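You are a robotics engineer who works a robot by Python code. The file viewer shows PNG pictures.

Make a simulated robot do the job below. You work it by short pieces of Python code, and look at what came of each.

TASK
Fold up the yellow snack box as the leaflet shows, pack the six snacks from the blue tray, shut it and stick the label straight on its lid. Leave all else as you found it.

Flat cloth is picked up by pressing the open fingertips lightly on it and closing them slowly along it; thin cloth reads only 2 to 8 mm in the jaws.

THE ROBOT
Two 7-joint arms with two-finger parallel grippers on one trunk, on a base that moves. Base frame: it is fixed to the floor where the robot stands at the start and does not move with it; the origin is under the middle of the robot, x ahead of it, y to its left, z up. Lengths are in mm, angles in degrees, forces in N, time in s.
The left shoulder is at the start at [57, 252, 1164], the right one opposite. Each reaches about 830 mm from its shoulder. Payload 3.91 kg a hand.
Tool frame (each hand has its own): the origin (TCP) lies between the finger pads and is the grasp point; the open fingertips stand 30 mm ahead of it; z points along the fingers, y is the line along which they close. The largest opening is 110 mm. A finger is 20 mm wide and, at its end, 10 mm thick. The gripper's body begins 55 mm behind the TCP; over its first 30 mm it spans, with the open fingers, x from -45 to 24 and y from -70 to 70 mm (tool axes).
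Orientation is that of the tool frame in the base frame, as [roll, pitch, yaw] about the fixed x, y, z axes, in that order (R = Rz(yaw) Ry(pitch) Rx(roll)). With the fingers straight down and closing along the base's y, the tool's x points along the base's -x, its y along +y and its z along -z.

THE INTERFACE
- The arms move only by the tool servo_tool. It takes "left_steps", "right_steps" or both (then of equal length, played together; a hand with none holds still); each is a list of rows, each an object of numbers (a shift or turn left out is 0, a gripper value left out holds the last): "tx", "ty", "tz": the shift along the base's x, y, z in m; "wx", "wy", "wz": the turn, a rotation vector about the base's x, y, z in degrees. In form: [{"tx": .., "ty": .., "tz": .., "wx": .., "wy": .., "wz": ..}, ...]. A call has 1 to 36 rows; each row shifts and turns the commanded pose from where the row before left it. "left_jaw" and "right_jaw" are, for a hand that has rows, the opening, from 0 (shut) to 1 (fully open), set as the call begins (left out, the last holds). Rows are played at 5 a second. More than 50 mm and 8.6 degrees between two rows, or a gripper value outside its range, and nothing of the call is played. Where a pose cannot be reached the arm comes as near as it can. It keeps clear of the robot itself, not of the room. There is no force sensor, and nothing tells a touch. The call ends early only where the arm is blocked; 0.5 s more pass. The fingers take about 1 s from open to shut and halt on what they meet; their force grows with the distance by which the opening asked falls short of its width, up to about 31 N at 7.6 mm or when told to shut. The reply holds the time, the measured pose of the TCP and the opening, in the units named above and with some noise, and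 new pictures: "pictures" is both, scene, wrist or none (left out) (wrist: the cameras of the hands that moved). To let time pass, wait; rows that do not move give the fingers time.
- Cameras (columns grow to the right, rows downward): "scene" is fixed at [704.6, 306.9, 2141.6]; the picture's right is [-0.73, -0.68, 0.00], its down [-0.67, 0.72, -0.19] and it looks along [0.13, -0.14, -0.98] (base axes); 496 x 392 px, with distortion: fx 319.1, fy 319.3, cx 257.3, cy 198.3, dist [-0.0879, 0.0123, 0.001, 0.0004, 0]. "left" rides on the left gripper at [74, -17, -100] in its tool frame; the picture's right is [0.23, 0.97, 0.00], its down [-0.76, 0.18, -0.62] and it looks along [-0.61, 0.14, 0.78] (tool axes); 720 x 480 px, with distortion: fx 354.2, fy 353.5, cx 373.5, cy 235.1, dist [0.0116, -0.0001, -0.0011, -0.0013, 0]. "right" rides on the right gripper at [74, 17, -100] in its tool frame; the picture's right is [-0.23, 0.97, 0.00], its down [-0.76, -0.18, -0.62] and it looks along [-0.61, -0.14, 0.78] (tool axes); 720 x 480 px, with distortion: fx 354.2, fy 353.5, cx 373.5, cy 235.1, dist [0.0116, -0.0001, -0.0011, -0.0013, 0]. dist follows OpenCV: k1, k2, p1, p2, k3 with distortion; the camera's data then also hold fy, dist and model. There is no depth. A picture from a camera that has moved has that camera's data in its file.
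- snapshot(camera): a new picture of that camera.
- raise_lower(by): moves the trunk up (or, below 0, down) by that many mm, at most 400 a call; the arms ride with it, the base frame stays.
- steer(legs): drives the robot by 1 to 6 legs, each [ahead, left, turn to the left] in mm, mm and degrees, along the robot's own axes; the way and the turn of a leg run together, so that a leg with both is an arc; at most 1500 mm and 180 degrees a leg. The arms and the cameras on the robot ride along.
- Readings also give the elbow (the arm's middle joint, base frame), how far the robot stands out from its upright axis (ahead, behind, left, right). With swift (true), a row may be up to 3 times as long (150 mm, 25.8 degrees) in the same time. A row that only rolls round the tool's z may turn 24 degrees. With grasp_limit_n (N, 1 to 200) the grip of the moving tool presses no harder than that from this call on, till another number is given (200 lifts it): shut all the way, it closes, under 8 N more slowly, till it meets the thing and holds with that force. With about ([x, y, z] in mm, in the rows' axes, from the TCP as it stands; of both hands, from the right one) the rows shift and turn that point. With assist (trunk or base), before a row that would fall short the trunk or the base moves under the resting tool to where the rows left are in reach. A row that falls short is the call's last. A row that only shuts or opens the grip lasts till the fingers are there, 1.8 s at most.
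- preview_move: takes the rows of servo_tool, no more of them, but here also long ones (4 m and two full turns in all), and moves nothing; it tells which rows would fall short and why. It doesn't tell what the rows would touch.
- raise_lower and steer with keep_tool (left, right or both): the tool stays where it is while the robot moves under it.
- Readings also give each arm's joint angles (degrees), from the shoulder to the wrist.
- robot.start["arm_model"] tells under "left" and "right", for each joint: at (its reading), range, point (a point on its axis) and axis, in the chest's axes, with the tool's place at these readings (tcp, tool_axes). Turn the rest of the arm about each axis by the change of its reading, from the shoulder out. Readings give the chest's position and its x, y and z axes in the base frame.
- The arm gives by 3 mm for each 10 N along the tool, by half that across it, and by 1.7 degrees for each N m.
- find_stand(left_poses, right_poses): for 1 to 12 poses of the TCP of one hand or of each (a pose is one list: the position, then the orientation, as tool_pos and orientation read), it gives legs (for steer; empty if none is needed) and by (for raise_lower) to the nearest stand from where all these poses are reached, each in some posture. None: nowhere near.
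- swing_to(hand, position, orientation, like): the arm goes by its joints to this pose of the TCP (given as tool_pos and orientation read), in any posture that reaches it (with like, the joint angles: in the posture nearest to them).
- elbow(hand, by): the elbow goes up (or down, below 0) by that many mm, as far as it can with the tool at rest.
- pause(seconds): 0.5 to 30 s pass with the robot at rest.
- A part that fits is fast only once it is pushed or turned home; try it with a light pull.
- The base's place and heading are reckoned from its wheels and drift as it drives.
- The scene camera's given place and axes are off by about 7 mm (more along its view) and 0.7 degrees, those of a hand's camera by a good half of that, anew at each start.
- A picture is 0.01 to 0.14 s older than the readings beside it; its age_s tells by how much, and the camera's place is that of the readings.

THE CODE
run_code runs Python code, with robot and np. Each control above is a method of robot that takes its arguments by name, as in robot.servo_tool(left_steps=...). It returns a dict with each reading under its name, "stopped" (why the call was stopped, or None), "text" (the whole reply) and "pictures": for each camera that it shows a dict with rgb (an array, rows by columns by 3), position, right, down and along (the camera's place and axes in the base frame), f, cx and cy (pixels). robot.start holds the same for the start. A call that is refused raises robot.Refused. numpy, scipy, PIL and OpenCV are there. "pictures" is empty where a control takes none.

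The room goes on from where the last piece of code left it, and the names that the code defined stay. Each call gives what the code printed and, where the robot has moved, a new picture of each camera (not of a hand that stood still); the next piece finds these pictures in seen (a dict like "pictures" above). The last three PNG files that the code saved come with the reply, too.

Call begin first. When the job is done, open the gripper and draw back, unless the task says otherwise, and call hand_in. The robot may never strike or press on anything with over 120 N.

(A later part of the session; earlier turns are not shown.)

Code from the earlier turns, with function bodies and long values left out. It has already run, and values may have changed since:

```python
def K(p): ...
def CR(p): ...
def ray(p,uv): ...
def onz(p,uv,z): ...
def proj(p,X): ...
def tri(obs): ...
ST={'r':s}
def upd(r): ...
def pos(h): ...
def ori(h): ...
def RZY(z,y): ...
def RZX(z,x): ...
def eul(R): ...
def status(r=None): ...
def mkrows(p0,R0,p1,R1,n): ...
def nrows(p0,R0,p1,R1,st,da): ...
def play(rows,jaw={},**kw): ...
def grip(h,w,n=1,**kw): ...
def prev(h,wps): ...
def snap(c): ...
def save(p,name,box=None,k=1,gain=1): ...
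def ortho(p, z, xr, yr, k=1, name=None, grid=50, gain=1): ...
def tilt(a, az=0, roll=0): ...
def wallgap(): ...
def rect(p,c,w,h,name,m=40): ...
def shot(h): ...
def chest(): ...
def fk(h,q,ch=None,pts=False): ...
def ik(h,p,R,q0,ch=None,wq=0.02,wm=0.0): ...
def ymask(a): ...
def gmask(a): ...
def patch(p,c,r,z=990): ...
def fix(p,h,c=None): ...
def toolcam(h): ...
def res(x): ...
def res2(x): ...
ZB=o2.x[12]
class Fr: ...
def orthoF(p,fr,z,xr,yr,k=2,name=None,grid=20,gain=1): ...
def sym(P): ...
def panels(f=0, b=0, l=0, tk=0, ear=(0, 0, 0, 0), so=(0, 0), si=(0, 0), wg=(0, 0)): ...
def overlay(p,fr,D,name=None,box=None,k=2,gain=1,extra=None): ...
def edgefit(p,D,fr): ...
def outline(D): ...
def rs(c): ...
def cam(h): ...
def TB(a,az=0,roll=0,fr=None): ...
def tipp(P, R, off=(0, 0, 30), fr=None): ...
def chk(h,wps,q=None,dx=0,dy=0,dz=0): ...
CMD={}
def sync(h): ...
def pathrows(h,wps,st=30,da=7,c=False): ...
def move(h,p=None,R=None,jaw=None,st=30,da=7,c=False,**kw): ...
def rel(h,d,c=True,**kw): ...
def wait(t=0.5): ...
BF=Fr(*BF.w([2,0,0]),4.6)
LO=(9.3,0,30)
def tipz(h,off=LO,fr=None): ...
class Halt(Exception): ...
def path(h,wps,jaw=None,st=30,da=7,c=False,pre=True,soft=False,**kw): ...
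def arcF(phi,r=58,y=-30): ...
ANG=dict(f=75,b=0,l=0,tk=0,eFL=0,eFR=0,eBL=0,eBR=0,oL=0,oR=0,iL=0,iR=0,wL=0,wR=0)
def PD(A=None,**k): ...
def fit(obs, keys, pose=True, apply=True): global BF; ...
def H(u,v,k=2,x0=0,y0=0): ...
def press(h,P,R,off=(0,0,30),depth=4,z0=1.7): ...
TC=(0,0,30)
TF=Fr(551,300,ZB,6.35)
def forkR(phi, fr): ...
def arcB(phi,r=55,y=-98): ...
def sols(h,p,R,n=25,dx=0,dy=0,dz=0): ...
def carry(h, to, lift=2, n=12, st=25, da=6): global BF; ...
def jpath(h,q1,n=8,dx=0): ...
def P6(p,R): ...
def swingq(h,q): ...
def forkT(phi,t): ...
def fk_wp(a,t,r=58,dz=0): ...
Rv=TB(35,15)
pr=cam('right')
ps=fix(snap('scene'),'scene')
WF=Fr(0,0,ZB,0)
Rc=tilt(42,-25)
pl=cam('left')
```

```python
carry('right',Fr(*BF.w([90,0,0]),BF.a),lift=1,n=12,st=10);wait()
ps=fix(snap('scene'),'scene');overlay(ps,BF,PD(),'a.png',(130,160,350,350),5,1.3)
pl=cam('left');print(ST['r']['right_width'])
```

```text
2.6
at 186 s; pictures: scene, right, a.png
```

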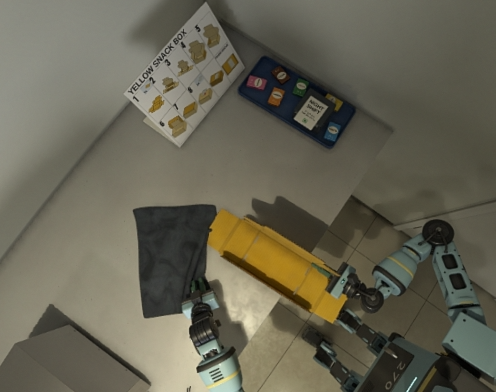

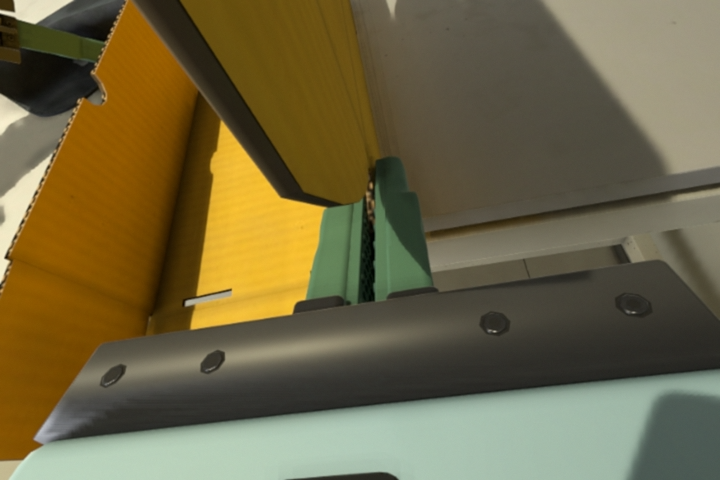

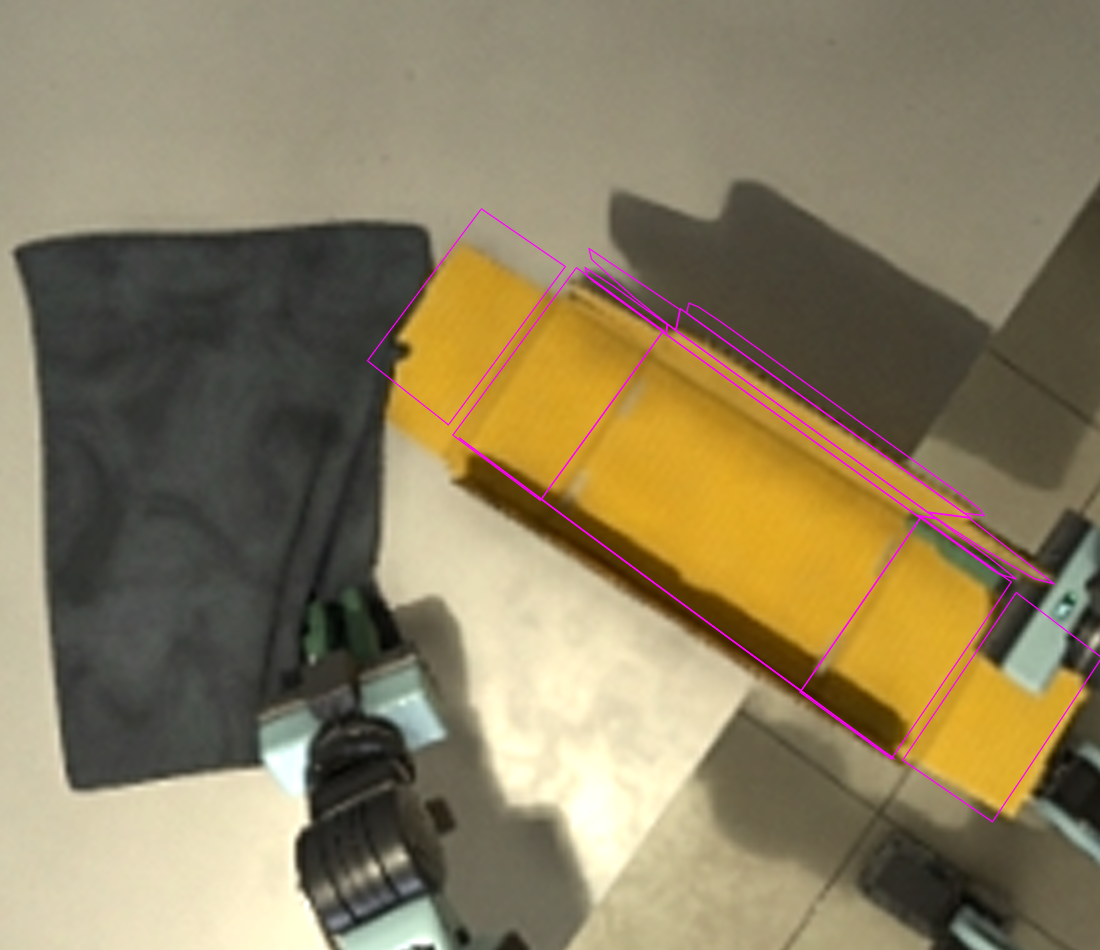

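```python
carry('right',Fr(*BF.w([40,-12,0]),BF.a),lift=1,n=8,st=10);wait()
ps=fix(snap('scene'),'scene');overlay(ps,BF,PD(),'a.png',(130,160,350,350),5,1.3)
pl=cam('left');save(pl,'b.png',(100,100,400,300),4);print(ST['r']['right_width'],wallgap())
```

```text
3.3 256
at 190 s; pictures: scene, right, a.png, b.png
```

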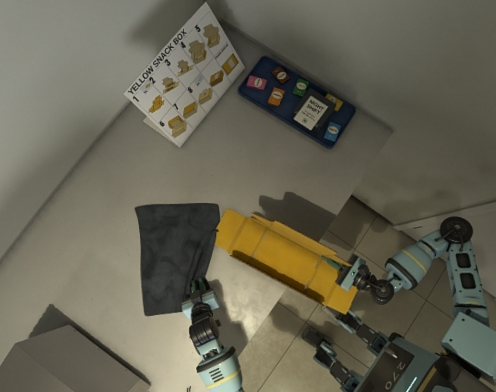

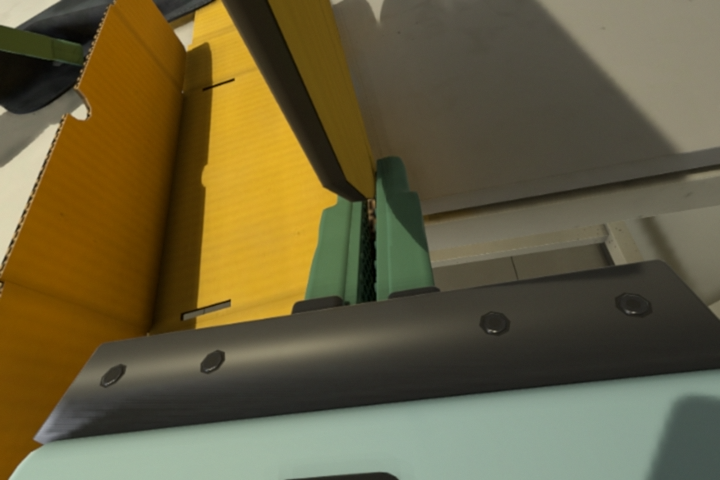

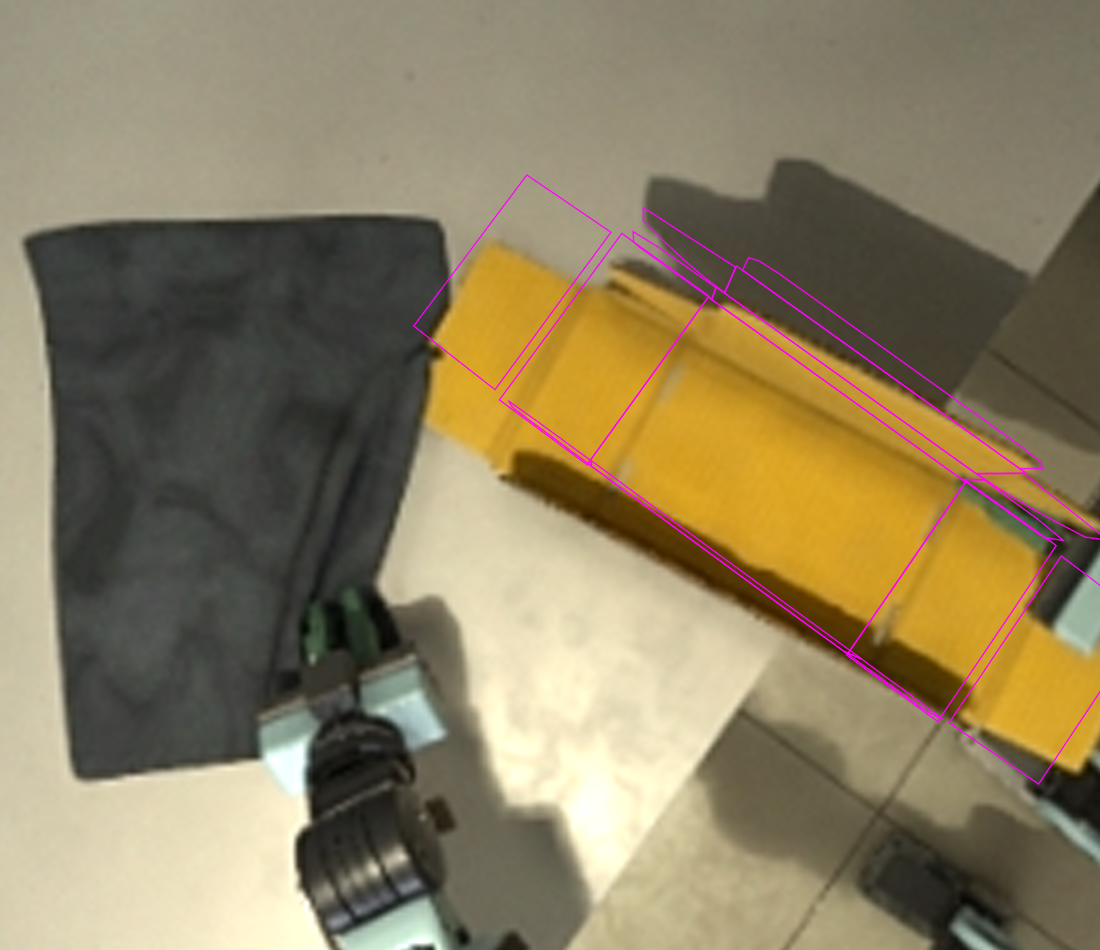

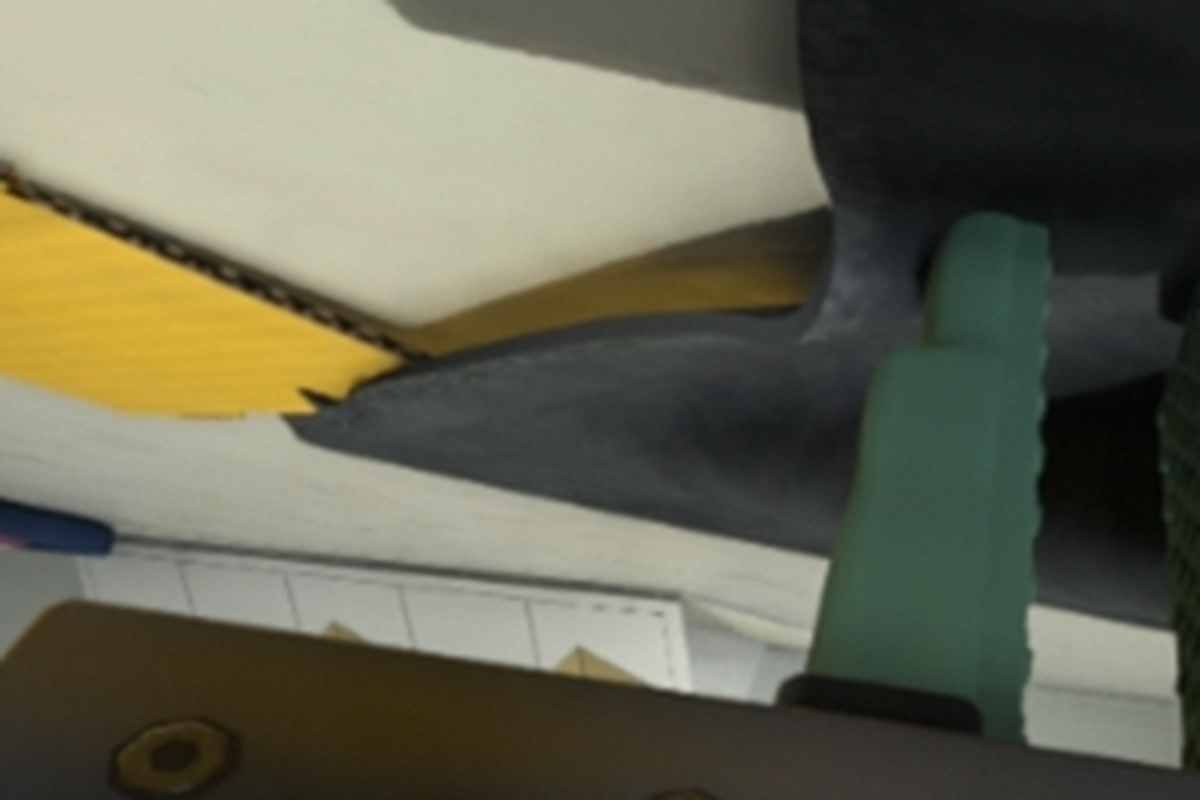

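```python
print('hook',onz(ps,H(435,351,5,130,160),993))
def frH(Hk,beta):
    f=Fr(0,0,ZB,beta-90);o=np.array([Hk[0],Hk[1],ZB])-f.R.apply([-18,270,0]);return Fr(*o,beta-90)
print(BF.w([-18,270,0]))
p,R=CMD['right'];pl_=BF.l(p);Rl_=BF.R.inv()*R
FS=[frH((868,362),9),frH((845,350),22),frH((820,345),35),frH((795,343),47)]
prev('right',[(f.w(pl_),f.R*Rl_) for f in FS+[frH((745,290),47)]])
chk('right',[(f.w(pl_),f.R*Rl_) for f in FS+[frH((745,290),47)]])
for f in FS: print(TF.l(f.o),TF.l(f.w([0,-277,0])))
```

```text
hook [870.5 348.6 993. ]
[896.9 295.  992.5]
every row is in reach
r [  47.   48.  -69.  142.  -14.  -85. -105.] err 0.3 0.0 elbow [ 287. -123. 1078.] wrist [ 314.  181. 1125.]
r [ 46.  77. -66. 139.  -8. -46. -97.] err 0.2 0.0 elbow [ 208. -220. 1187.] wrist [ 346.   49. 1125.]
r [ 46.  87. -63. 123. -11.  -8. -92.] err 0.1 0.0 elbow [ 173. -237. 1235.] wrist [ 401.  -61. 1125.]
r [ 46.  83. -57. 101. -21.  22. -86.] err 0.0 0.0 elbow [ 190. -232. 1218.] wrist [ 470. -141. 1125.]
r [  47.   94.  -66.  103.    4.   29. -109.] err 0.0 0.0 elbow [ 149. -242. 1265.] wrist [ 420. -194. 1125.]
[53.  -3.9  0. ] [-223.7  -16.7    0. ]
[ 42.6 -73.    0. ] [-224.1 -147.7    0. ]
[  44.  -130.3    0. ] [-199.1 -263.1    0. ]
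[  54.1 -173.8    0. ] [-156.  -354.2    0. ]
at 190 s; pictures: scene
```

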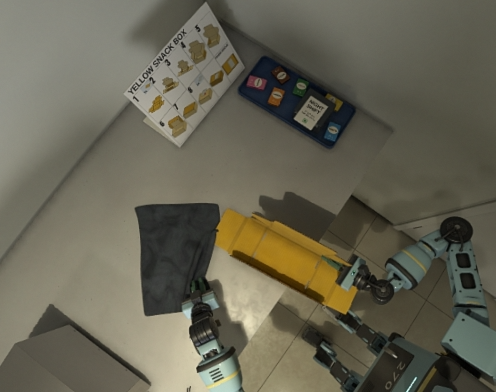

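```python
for f in FS:
    carry('right',f,lift=0,n=4,st=12,da=3);print(ST['r']['right_width'],wallgap(),ST['r']['right_joint angles'])
wait()
ps=fix(snap('scene'),'scene');overlay(ps,BF,PD(),'a.png',(130,130,380,350),5,1.3)
pl=cam('left');save(pl,'b.png',None,2)
```

```text
2.4 299 [53.7, 49.0, -76.9, 141.7, -13.6, -87.4, -99.8]
2.4 212 [53.2, 77.5, -73.6, 139.2, -8.8, -45.9, -94.9]
2.4 195 [52.8, 87.5, -70.1, 122.7, -13.8, -8.0, -89.0]
2.4 205 [60.7, 83.8, -73.0, 101.5, -15.9, 21.1, -89.8]
at 200 s; pictures: scene, right, a.png, b.png
```

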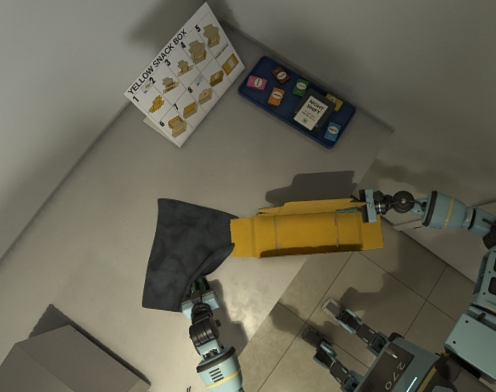

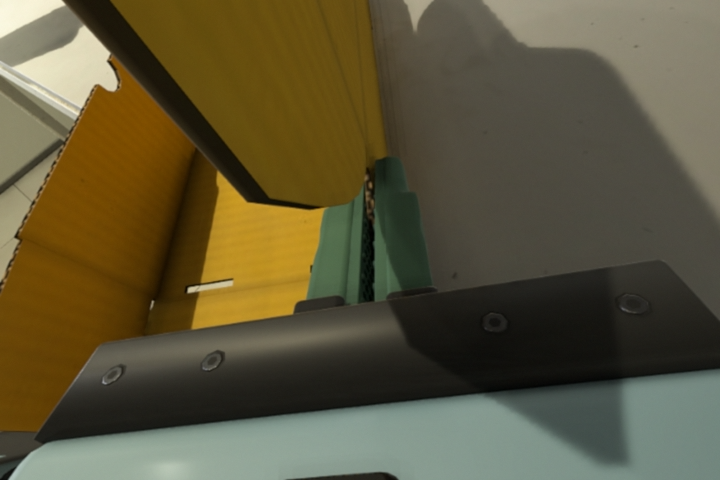

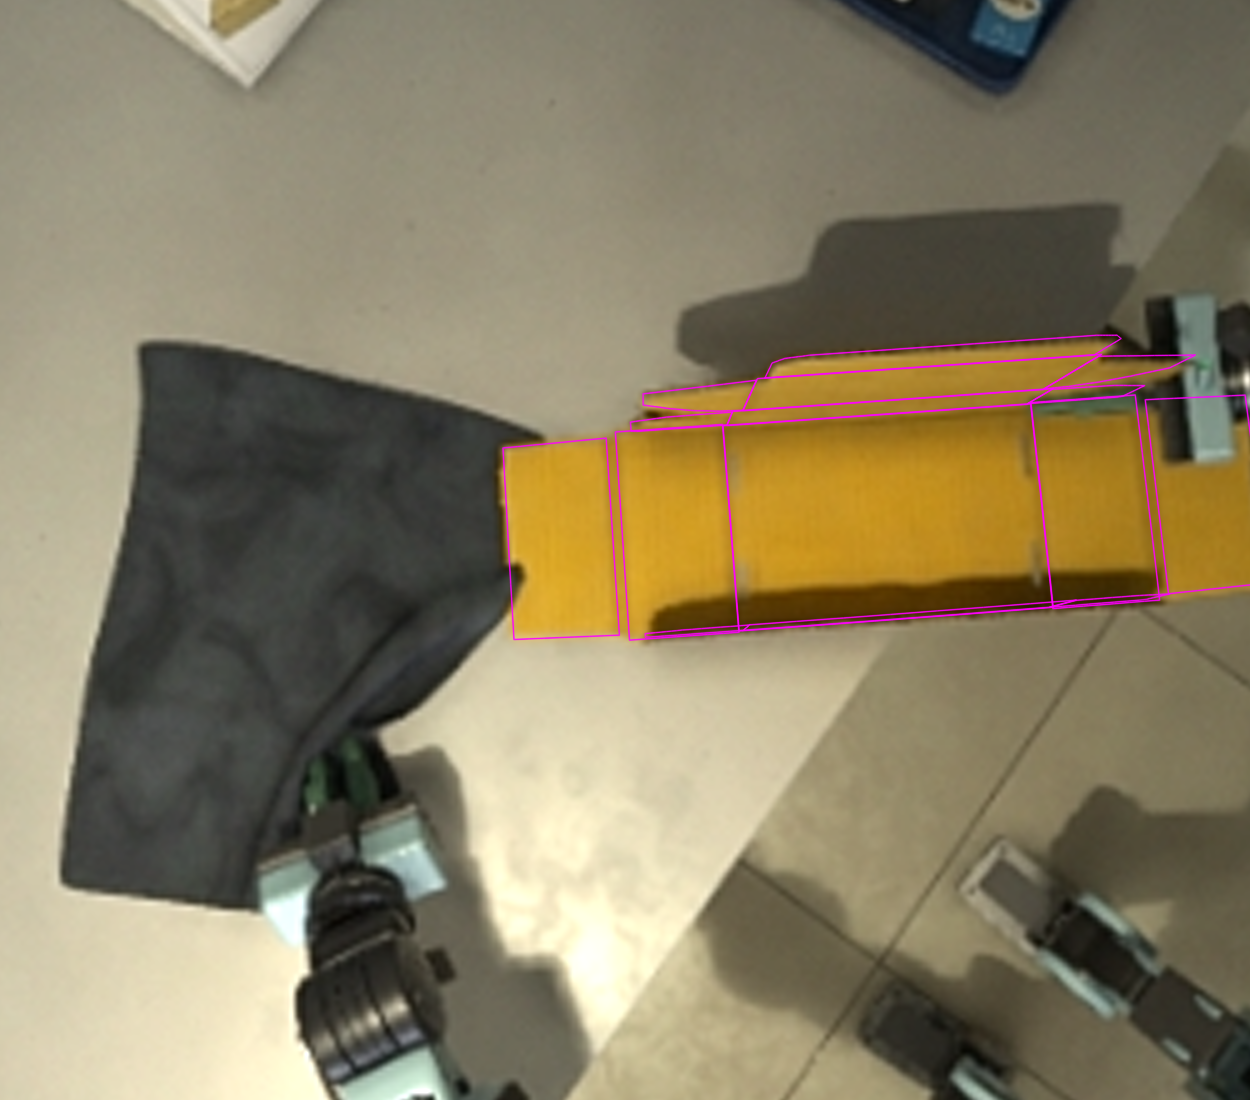

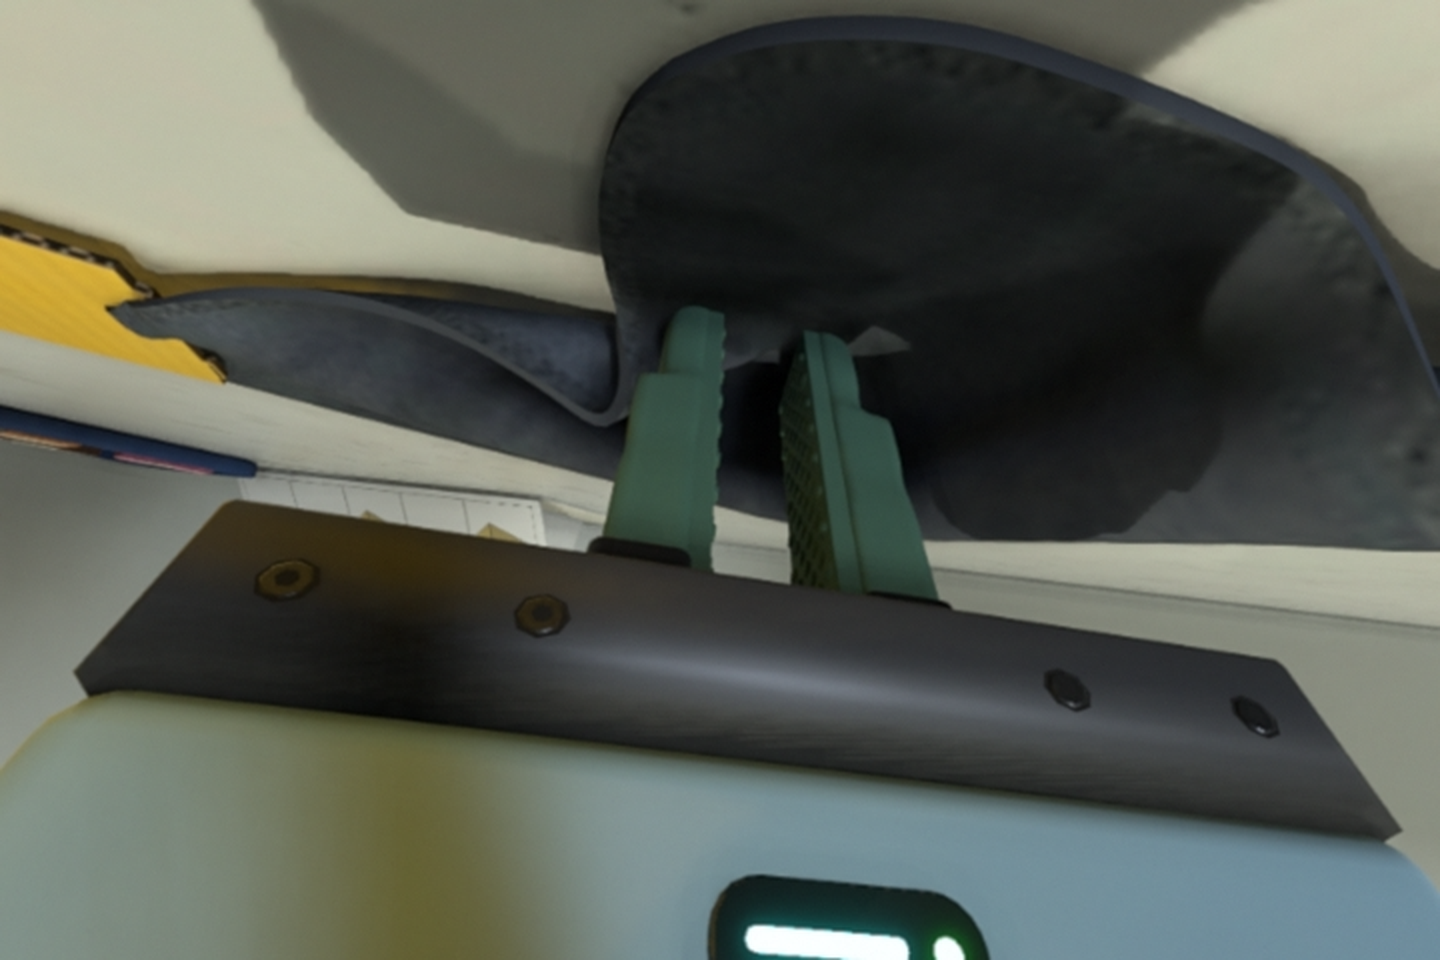

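```python
carry('right',frH((752,280),50),lift=0,n=10,st=10,da=3);print(ST['r']['right_width'],wallgap(),ST['r']['right_joint angles'])
wait()
ps=fix(snap('scene'),'scene');overlay(ps,BF,PD(),'a.png',(130,130,400,350),5,1.3)
pl=cam('left');save(pl,'b.png',None,2)
```

```text
2.8 199 [56.1, 88.8, -71.3, 92.9, -4.8, 37.5, -102.3]
at 204 s; pictures: scene, right, left, a.png, b.png
```

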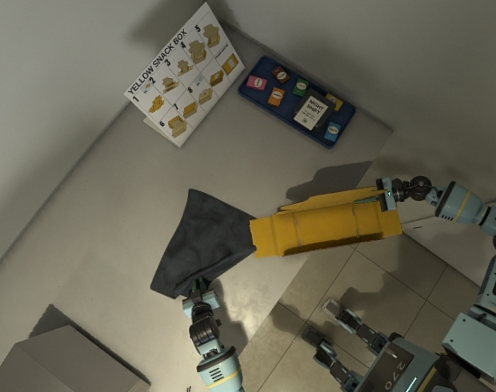

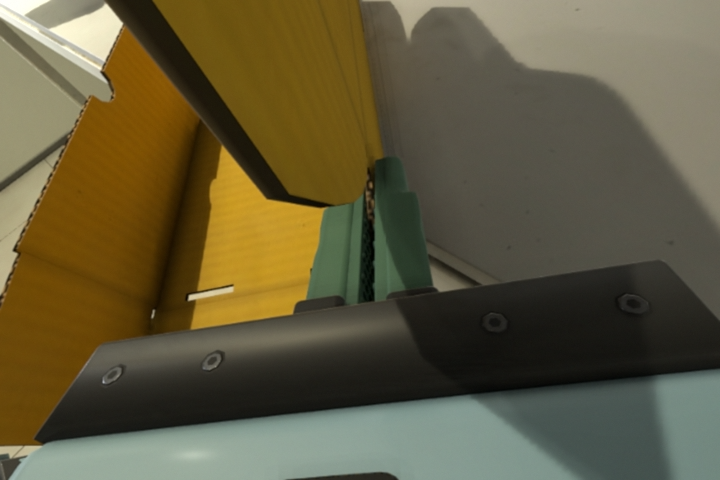

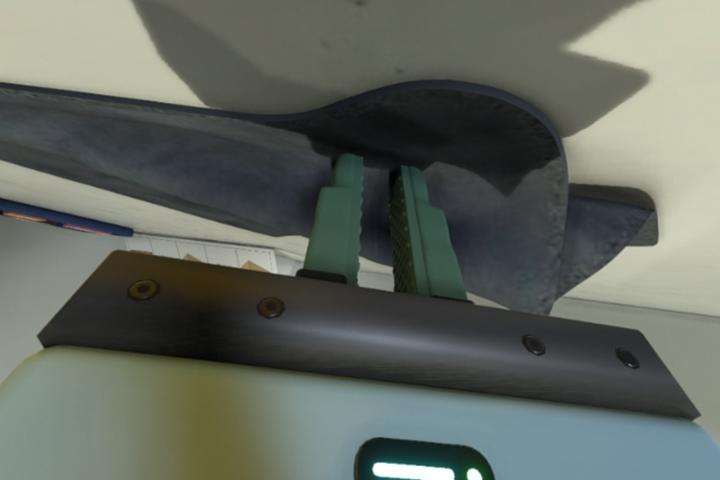

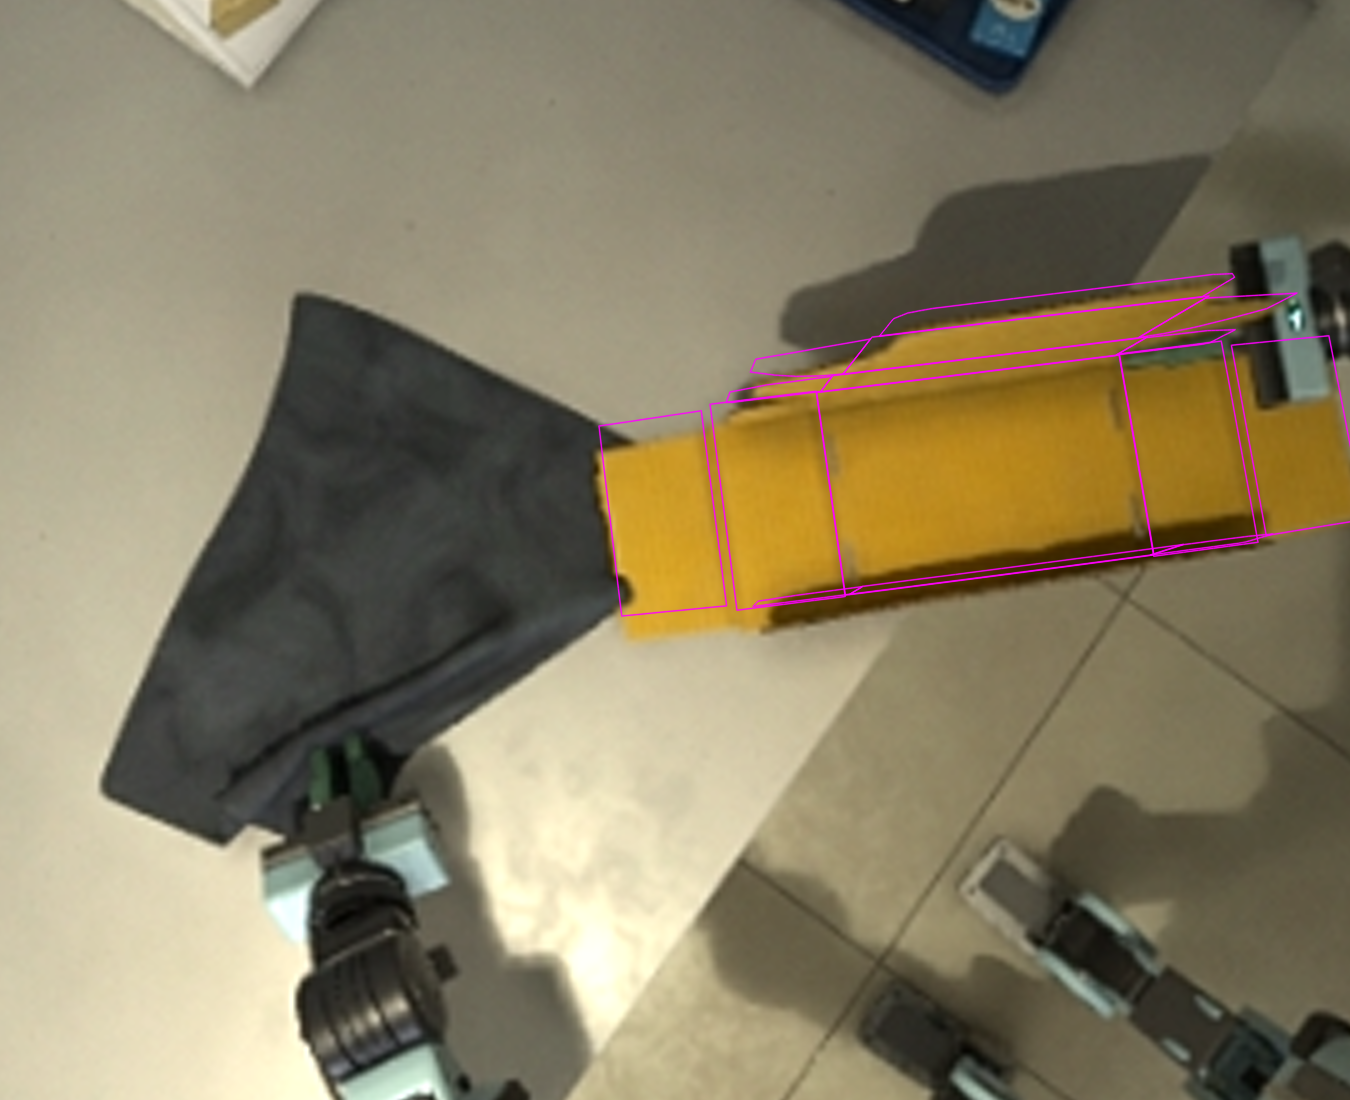

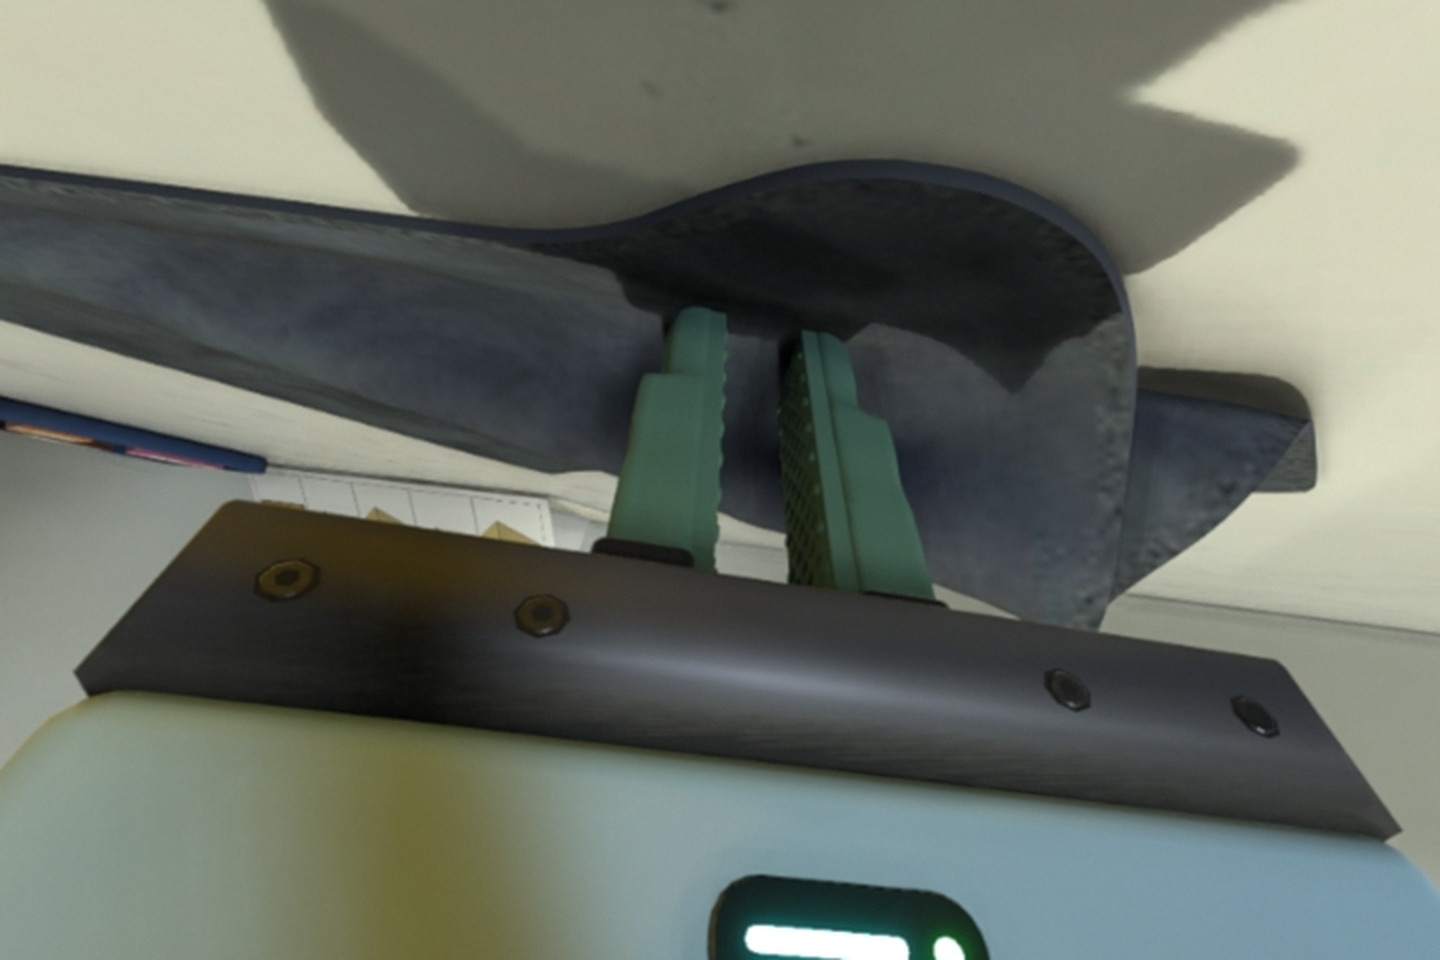

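```python
carry('right',frH((780,315),50),lift=0,n=5,st=10,da=3)
rel('left',[0,0,60],st=15);wait()
ps=fix(snap('scene'),'scene')
Rc=tilt(35,-45)
W=[(tipp((740,370,40),Rc,TC,WF),Rc)];chk('left',W);prev('left',W)
overlay(ps,BF,PD(),'a.png',(130,130,400,350),5,1.3)
```

```text
l [ 87.   2. -74.  44.  79. -59. -13.] err 0.1 0.0 elbow [ 380.  607. 1206.] wrist [ 651.  459. 1213.]
every row is in reach
at 207 s; pictures: scene, right, left, a.png
```

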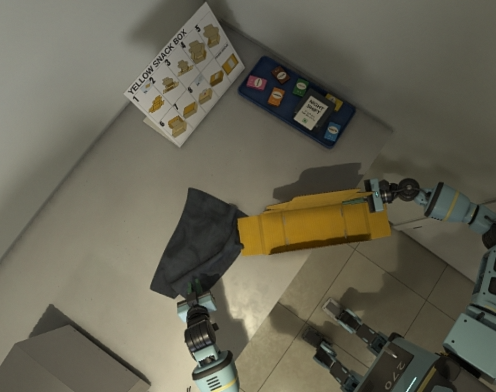

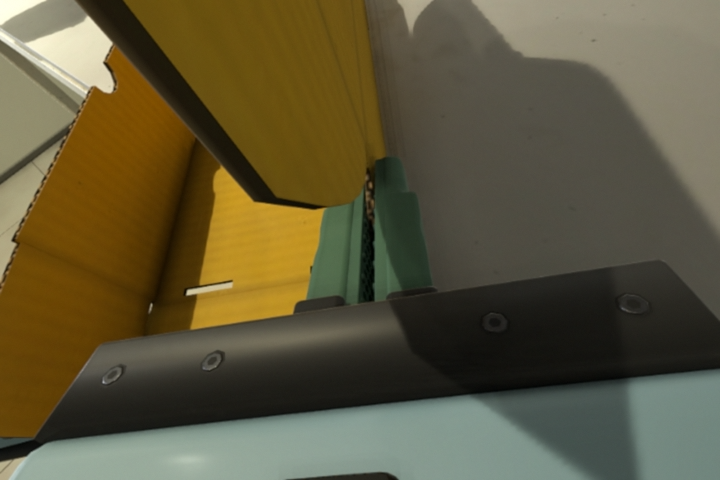

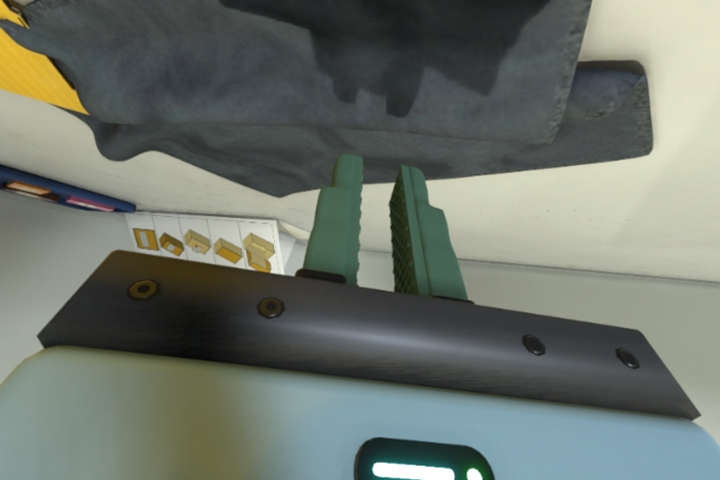

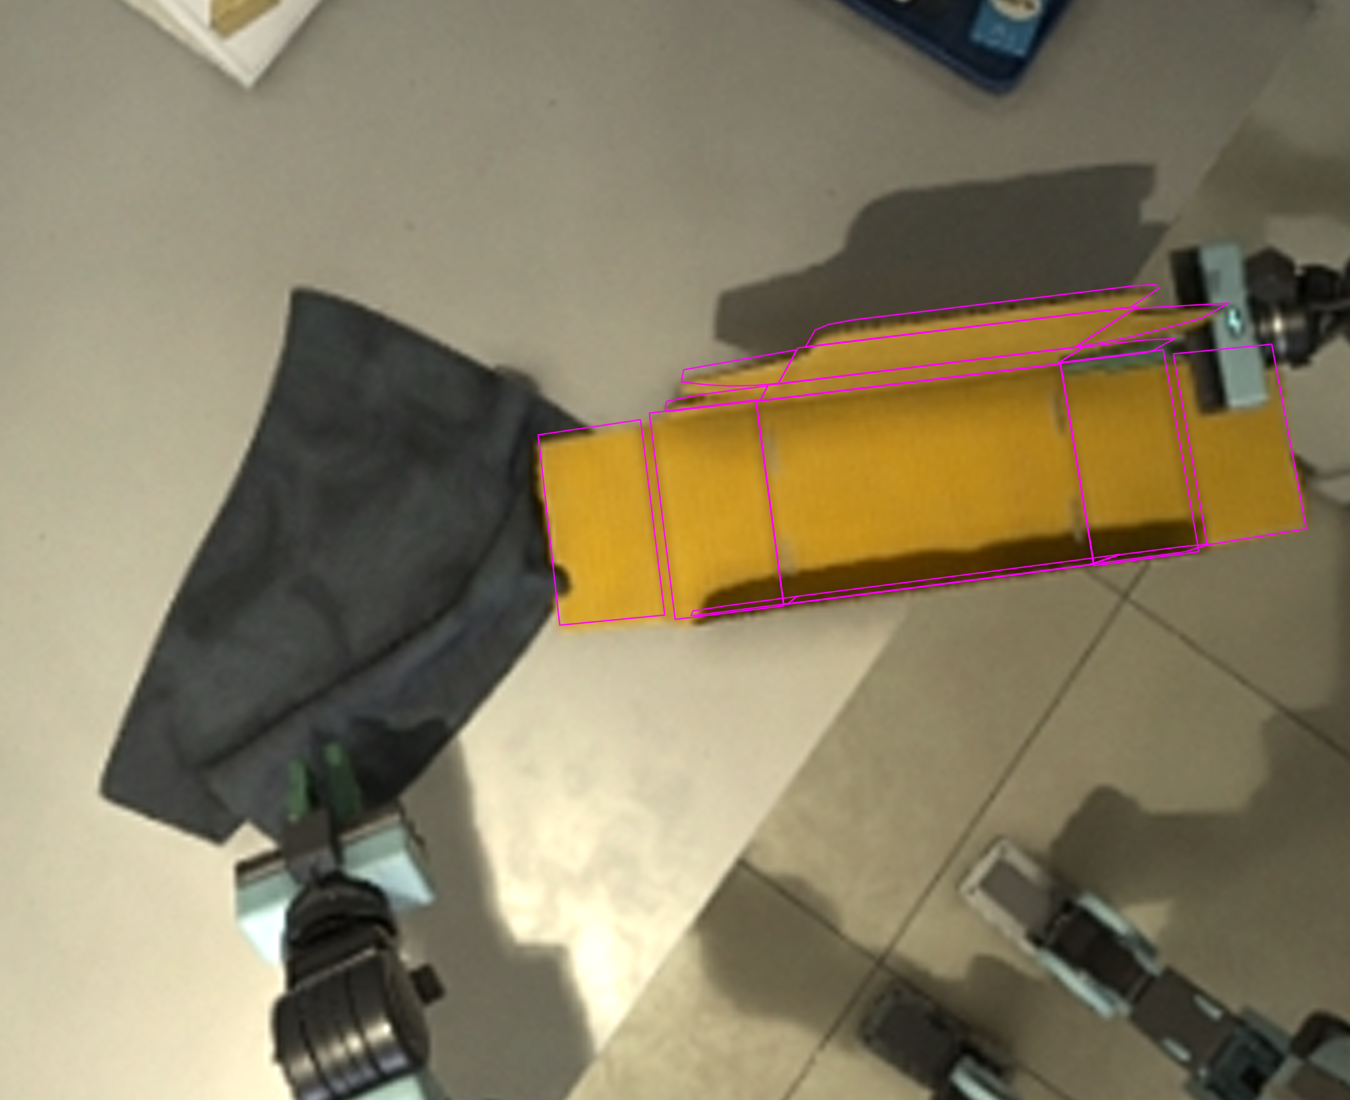

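```python
Rc=tilt(25,-45)
move('left',tipp((765,325,45),Rc,TC,WF),Rc,jaw=110)
pl=cam('left');save(pl,'a.png',(150,0,570,280),3.3,1.2)
orthoF(pl,BF,0,(-90,90),(200,340),6,'b.png',20,1.3)
```

```text
Traceback (most recent call last):
  File "code54", line 2, in <module>
    move('left',tipp((765,325,45),Rc,TC,WF),Rc,jaw=110)
    ~~~~^^^^^^^^^^^^^^^^^^^^^^^^^^^^^^^^^^^^^^^^^^^^^^^
  File "code19", line 16, in move
    r=path(h,[(p,R)],jaw,st,da,c,**kw)
  File "code22", line 7, in path
    CMD[h]=old;raise Halt('preview: '+t)
               ^^^^^^^^^^^^^^^^^^^^^^^^^
Halt: preview: left hand would fall short: row 5, 6, 7 (row 5: the arm is stretched; short by 27.0 mm and 4.0 degrees; the last pose is in reach with the trunk moved by -100.0 mm; with assist the robot looks for a place from which the rows are in reach)
at 207 s; pictures: scene
```

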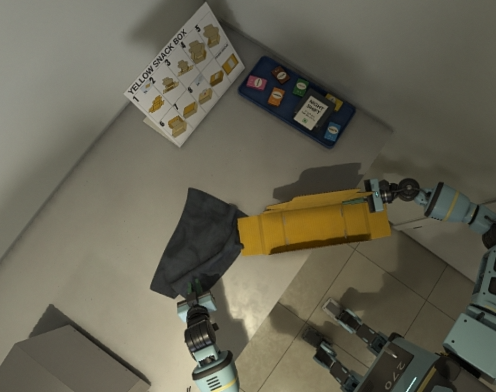

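```python
move('left',[680,560,1150],tilt(25,-35))
p0=pos('right');upd(robot.steer(legs=[[150,-20,0]],keep_tool='right'));status();print(pos('right')-p0,wallgap());sync('right')
Rc=tilt(20,-45)
move('left',tipp((770,325,45),Rc,TC,WF),Rc,jaw=110)
pl=cam('left');save(pl,'a.png',(150,0,570,280),3.3,1.2)
orthoF(pl,BF,0,(-90,90),(200,340),6,'b.png',20,1.3)
```

```text
left [826.4, 561.3, 1148.4] [-179.9, 24.8, 145.1] w 14.8 q [97.4, 26.9, -76.7, 66.5, 85.4, -77.1, -2.3] el [493.7, 745.1, 1260.5]
right [594.2, -44.6, 1058.5] [178.4, -69.8, 51.7] w 2.5 q [57.2, 107.2, -84.8, 119.5, 15.9, 29.3, -127.4] el [239.5, -245.9, 1304.5]
stopped None base [220.0, 336.1, 6.4] chest [205.5, 334.0, 1259.5] t 212.4
[-2.7  3.2 -1.8] 184
at 215 s; pictures: scene, left, a.png, b.png
```

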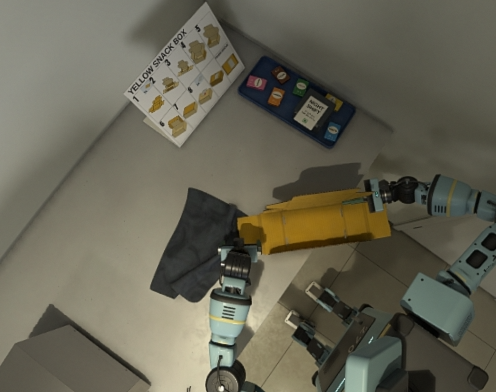

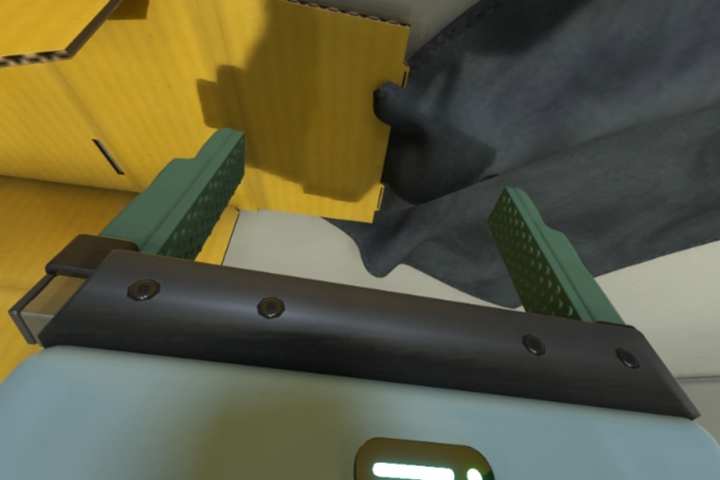

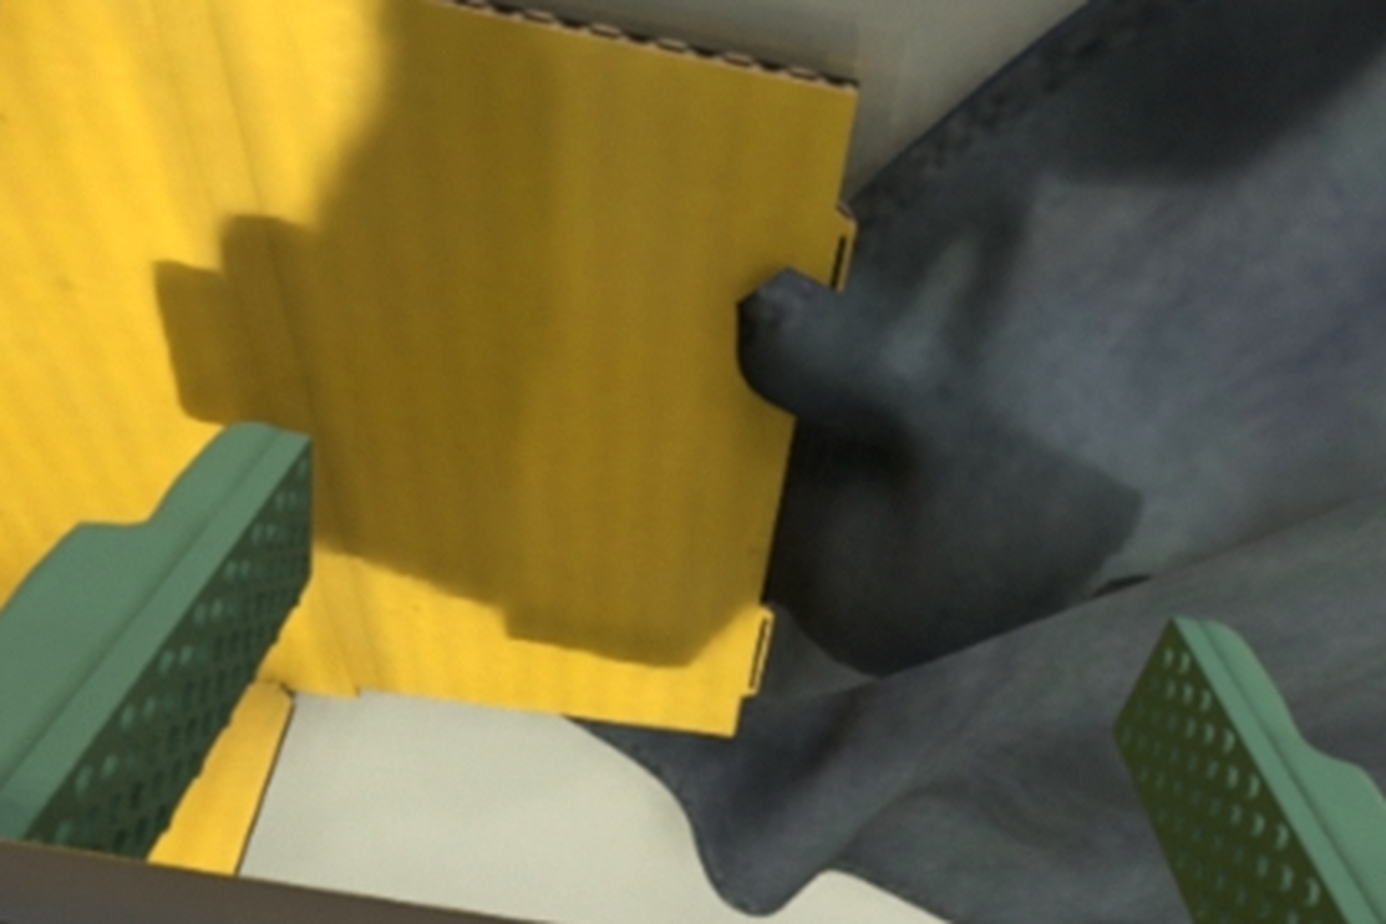

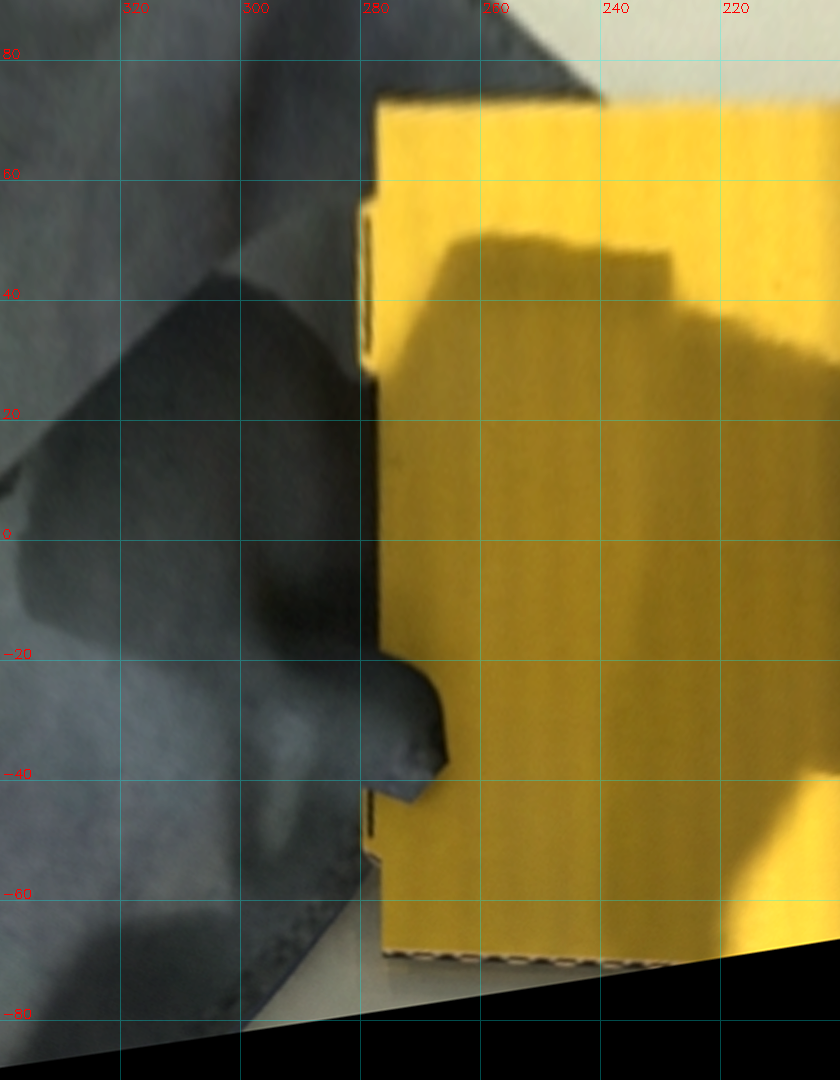

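```python
Rc=TB(12,0)
move('left',tipp((-29,308,25),Rc),Rc);wait();sync('left')
move('left',tipp((-29,308,10),Rc,LO),Rc,c=True,st=8)
move('left',tipp((-29,308,0),Rc,LO),Rc,c=True,st=4);print(tipz('left'))
pl=cam('left');save(pl,'a.png',(150,0,570,280),3,1.2)
for w in(95,80,60,40,20,0):
    grip('left',w);print(ST['r']['left_width'],tipz('left'))
pl=cam('left');save(pl,'b.png',(150,0,570,280),3,1.2)
```

```text
[-28.9 308.7   3.4]
95.6 [-28.7 306.3   1.8]
79.9 [-28.8 306.8   1.7]
60.3 [-28.8 305.9   1.6]
41.4 [-27.1 304.7   0.4]
22.2 [-26.4 298.9   2. ]
4.6 [-23.3 294.5   1.5]
at 225 s; pictures: scene, right, left, a.png, b.png
```

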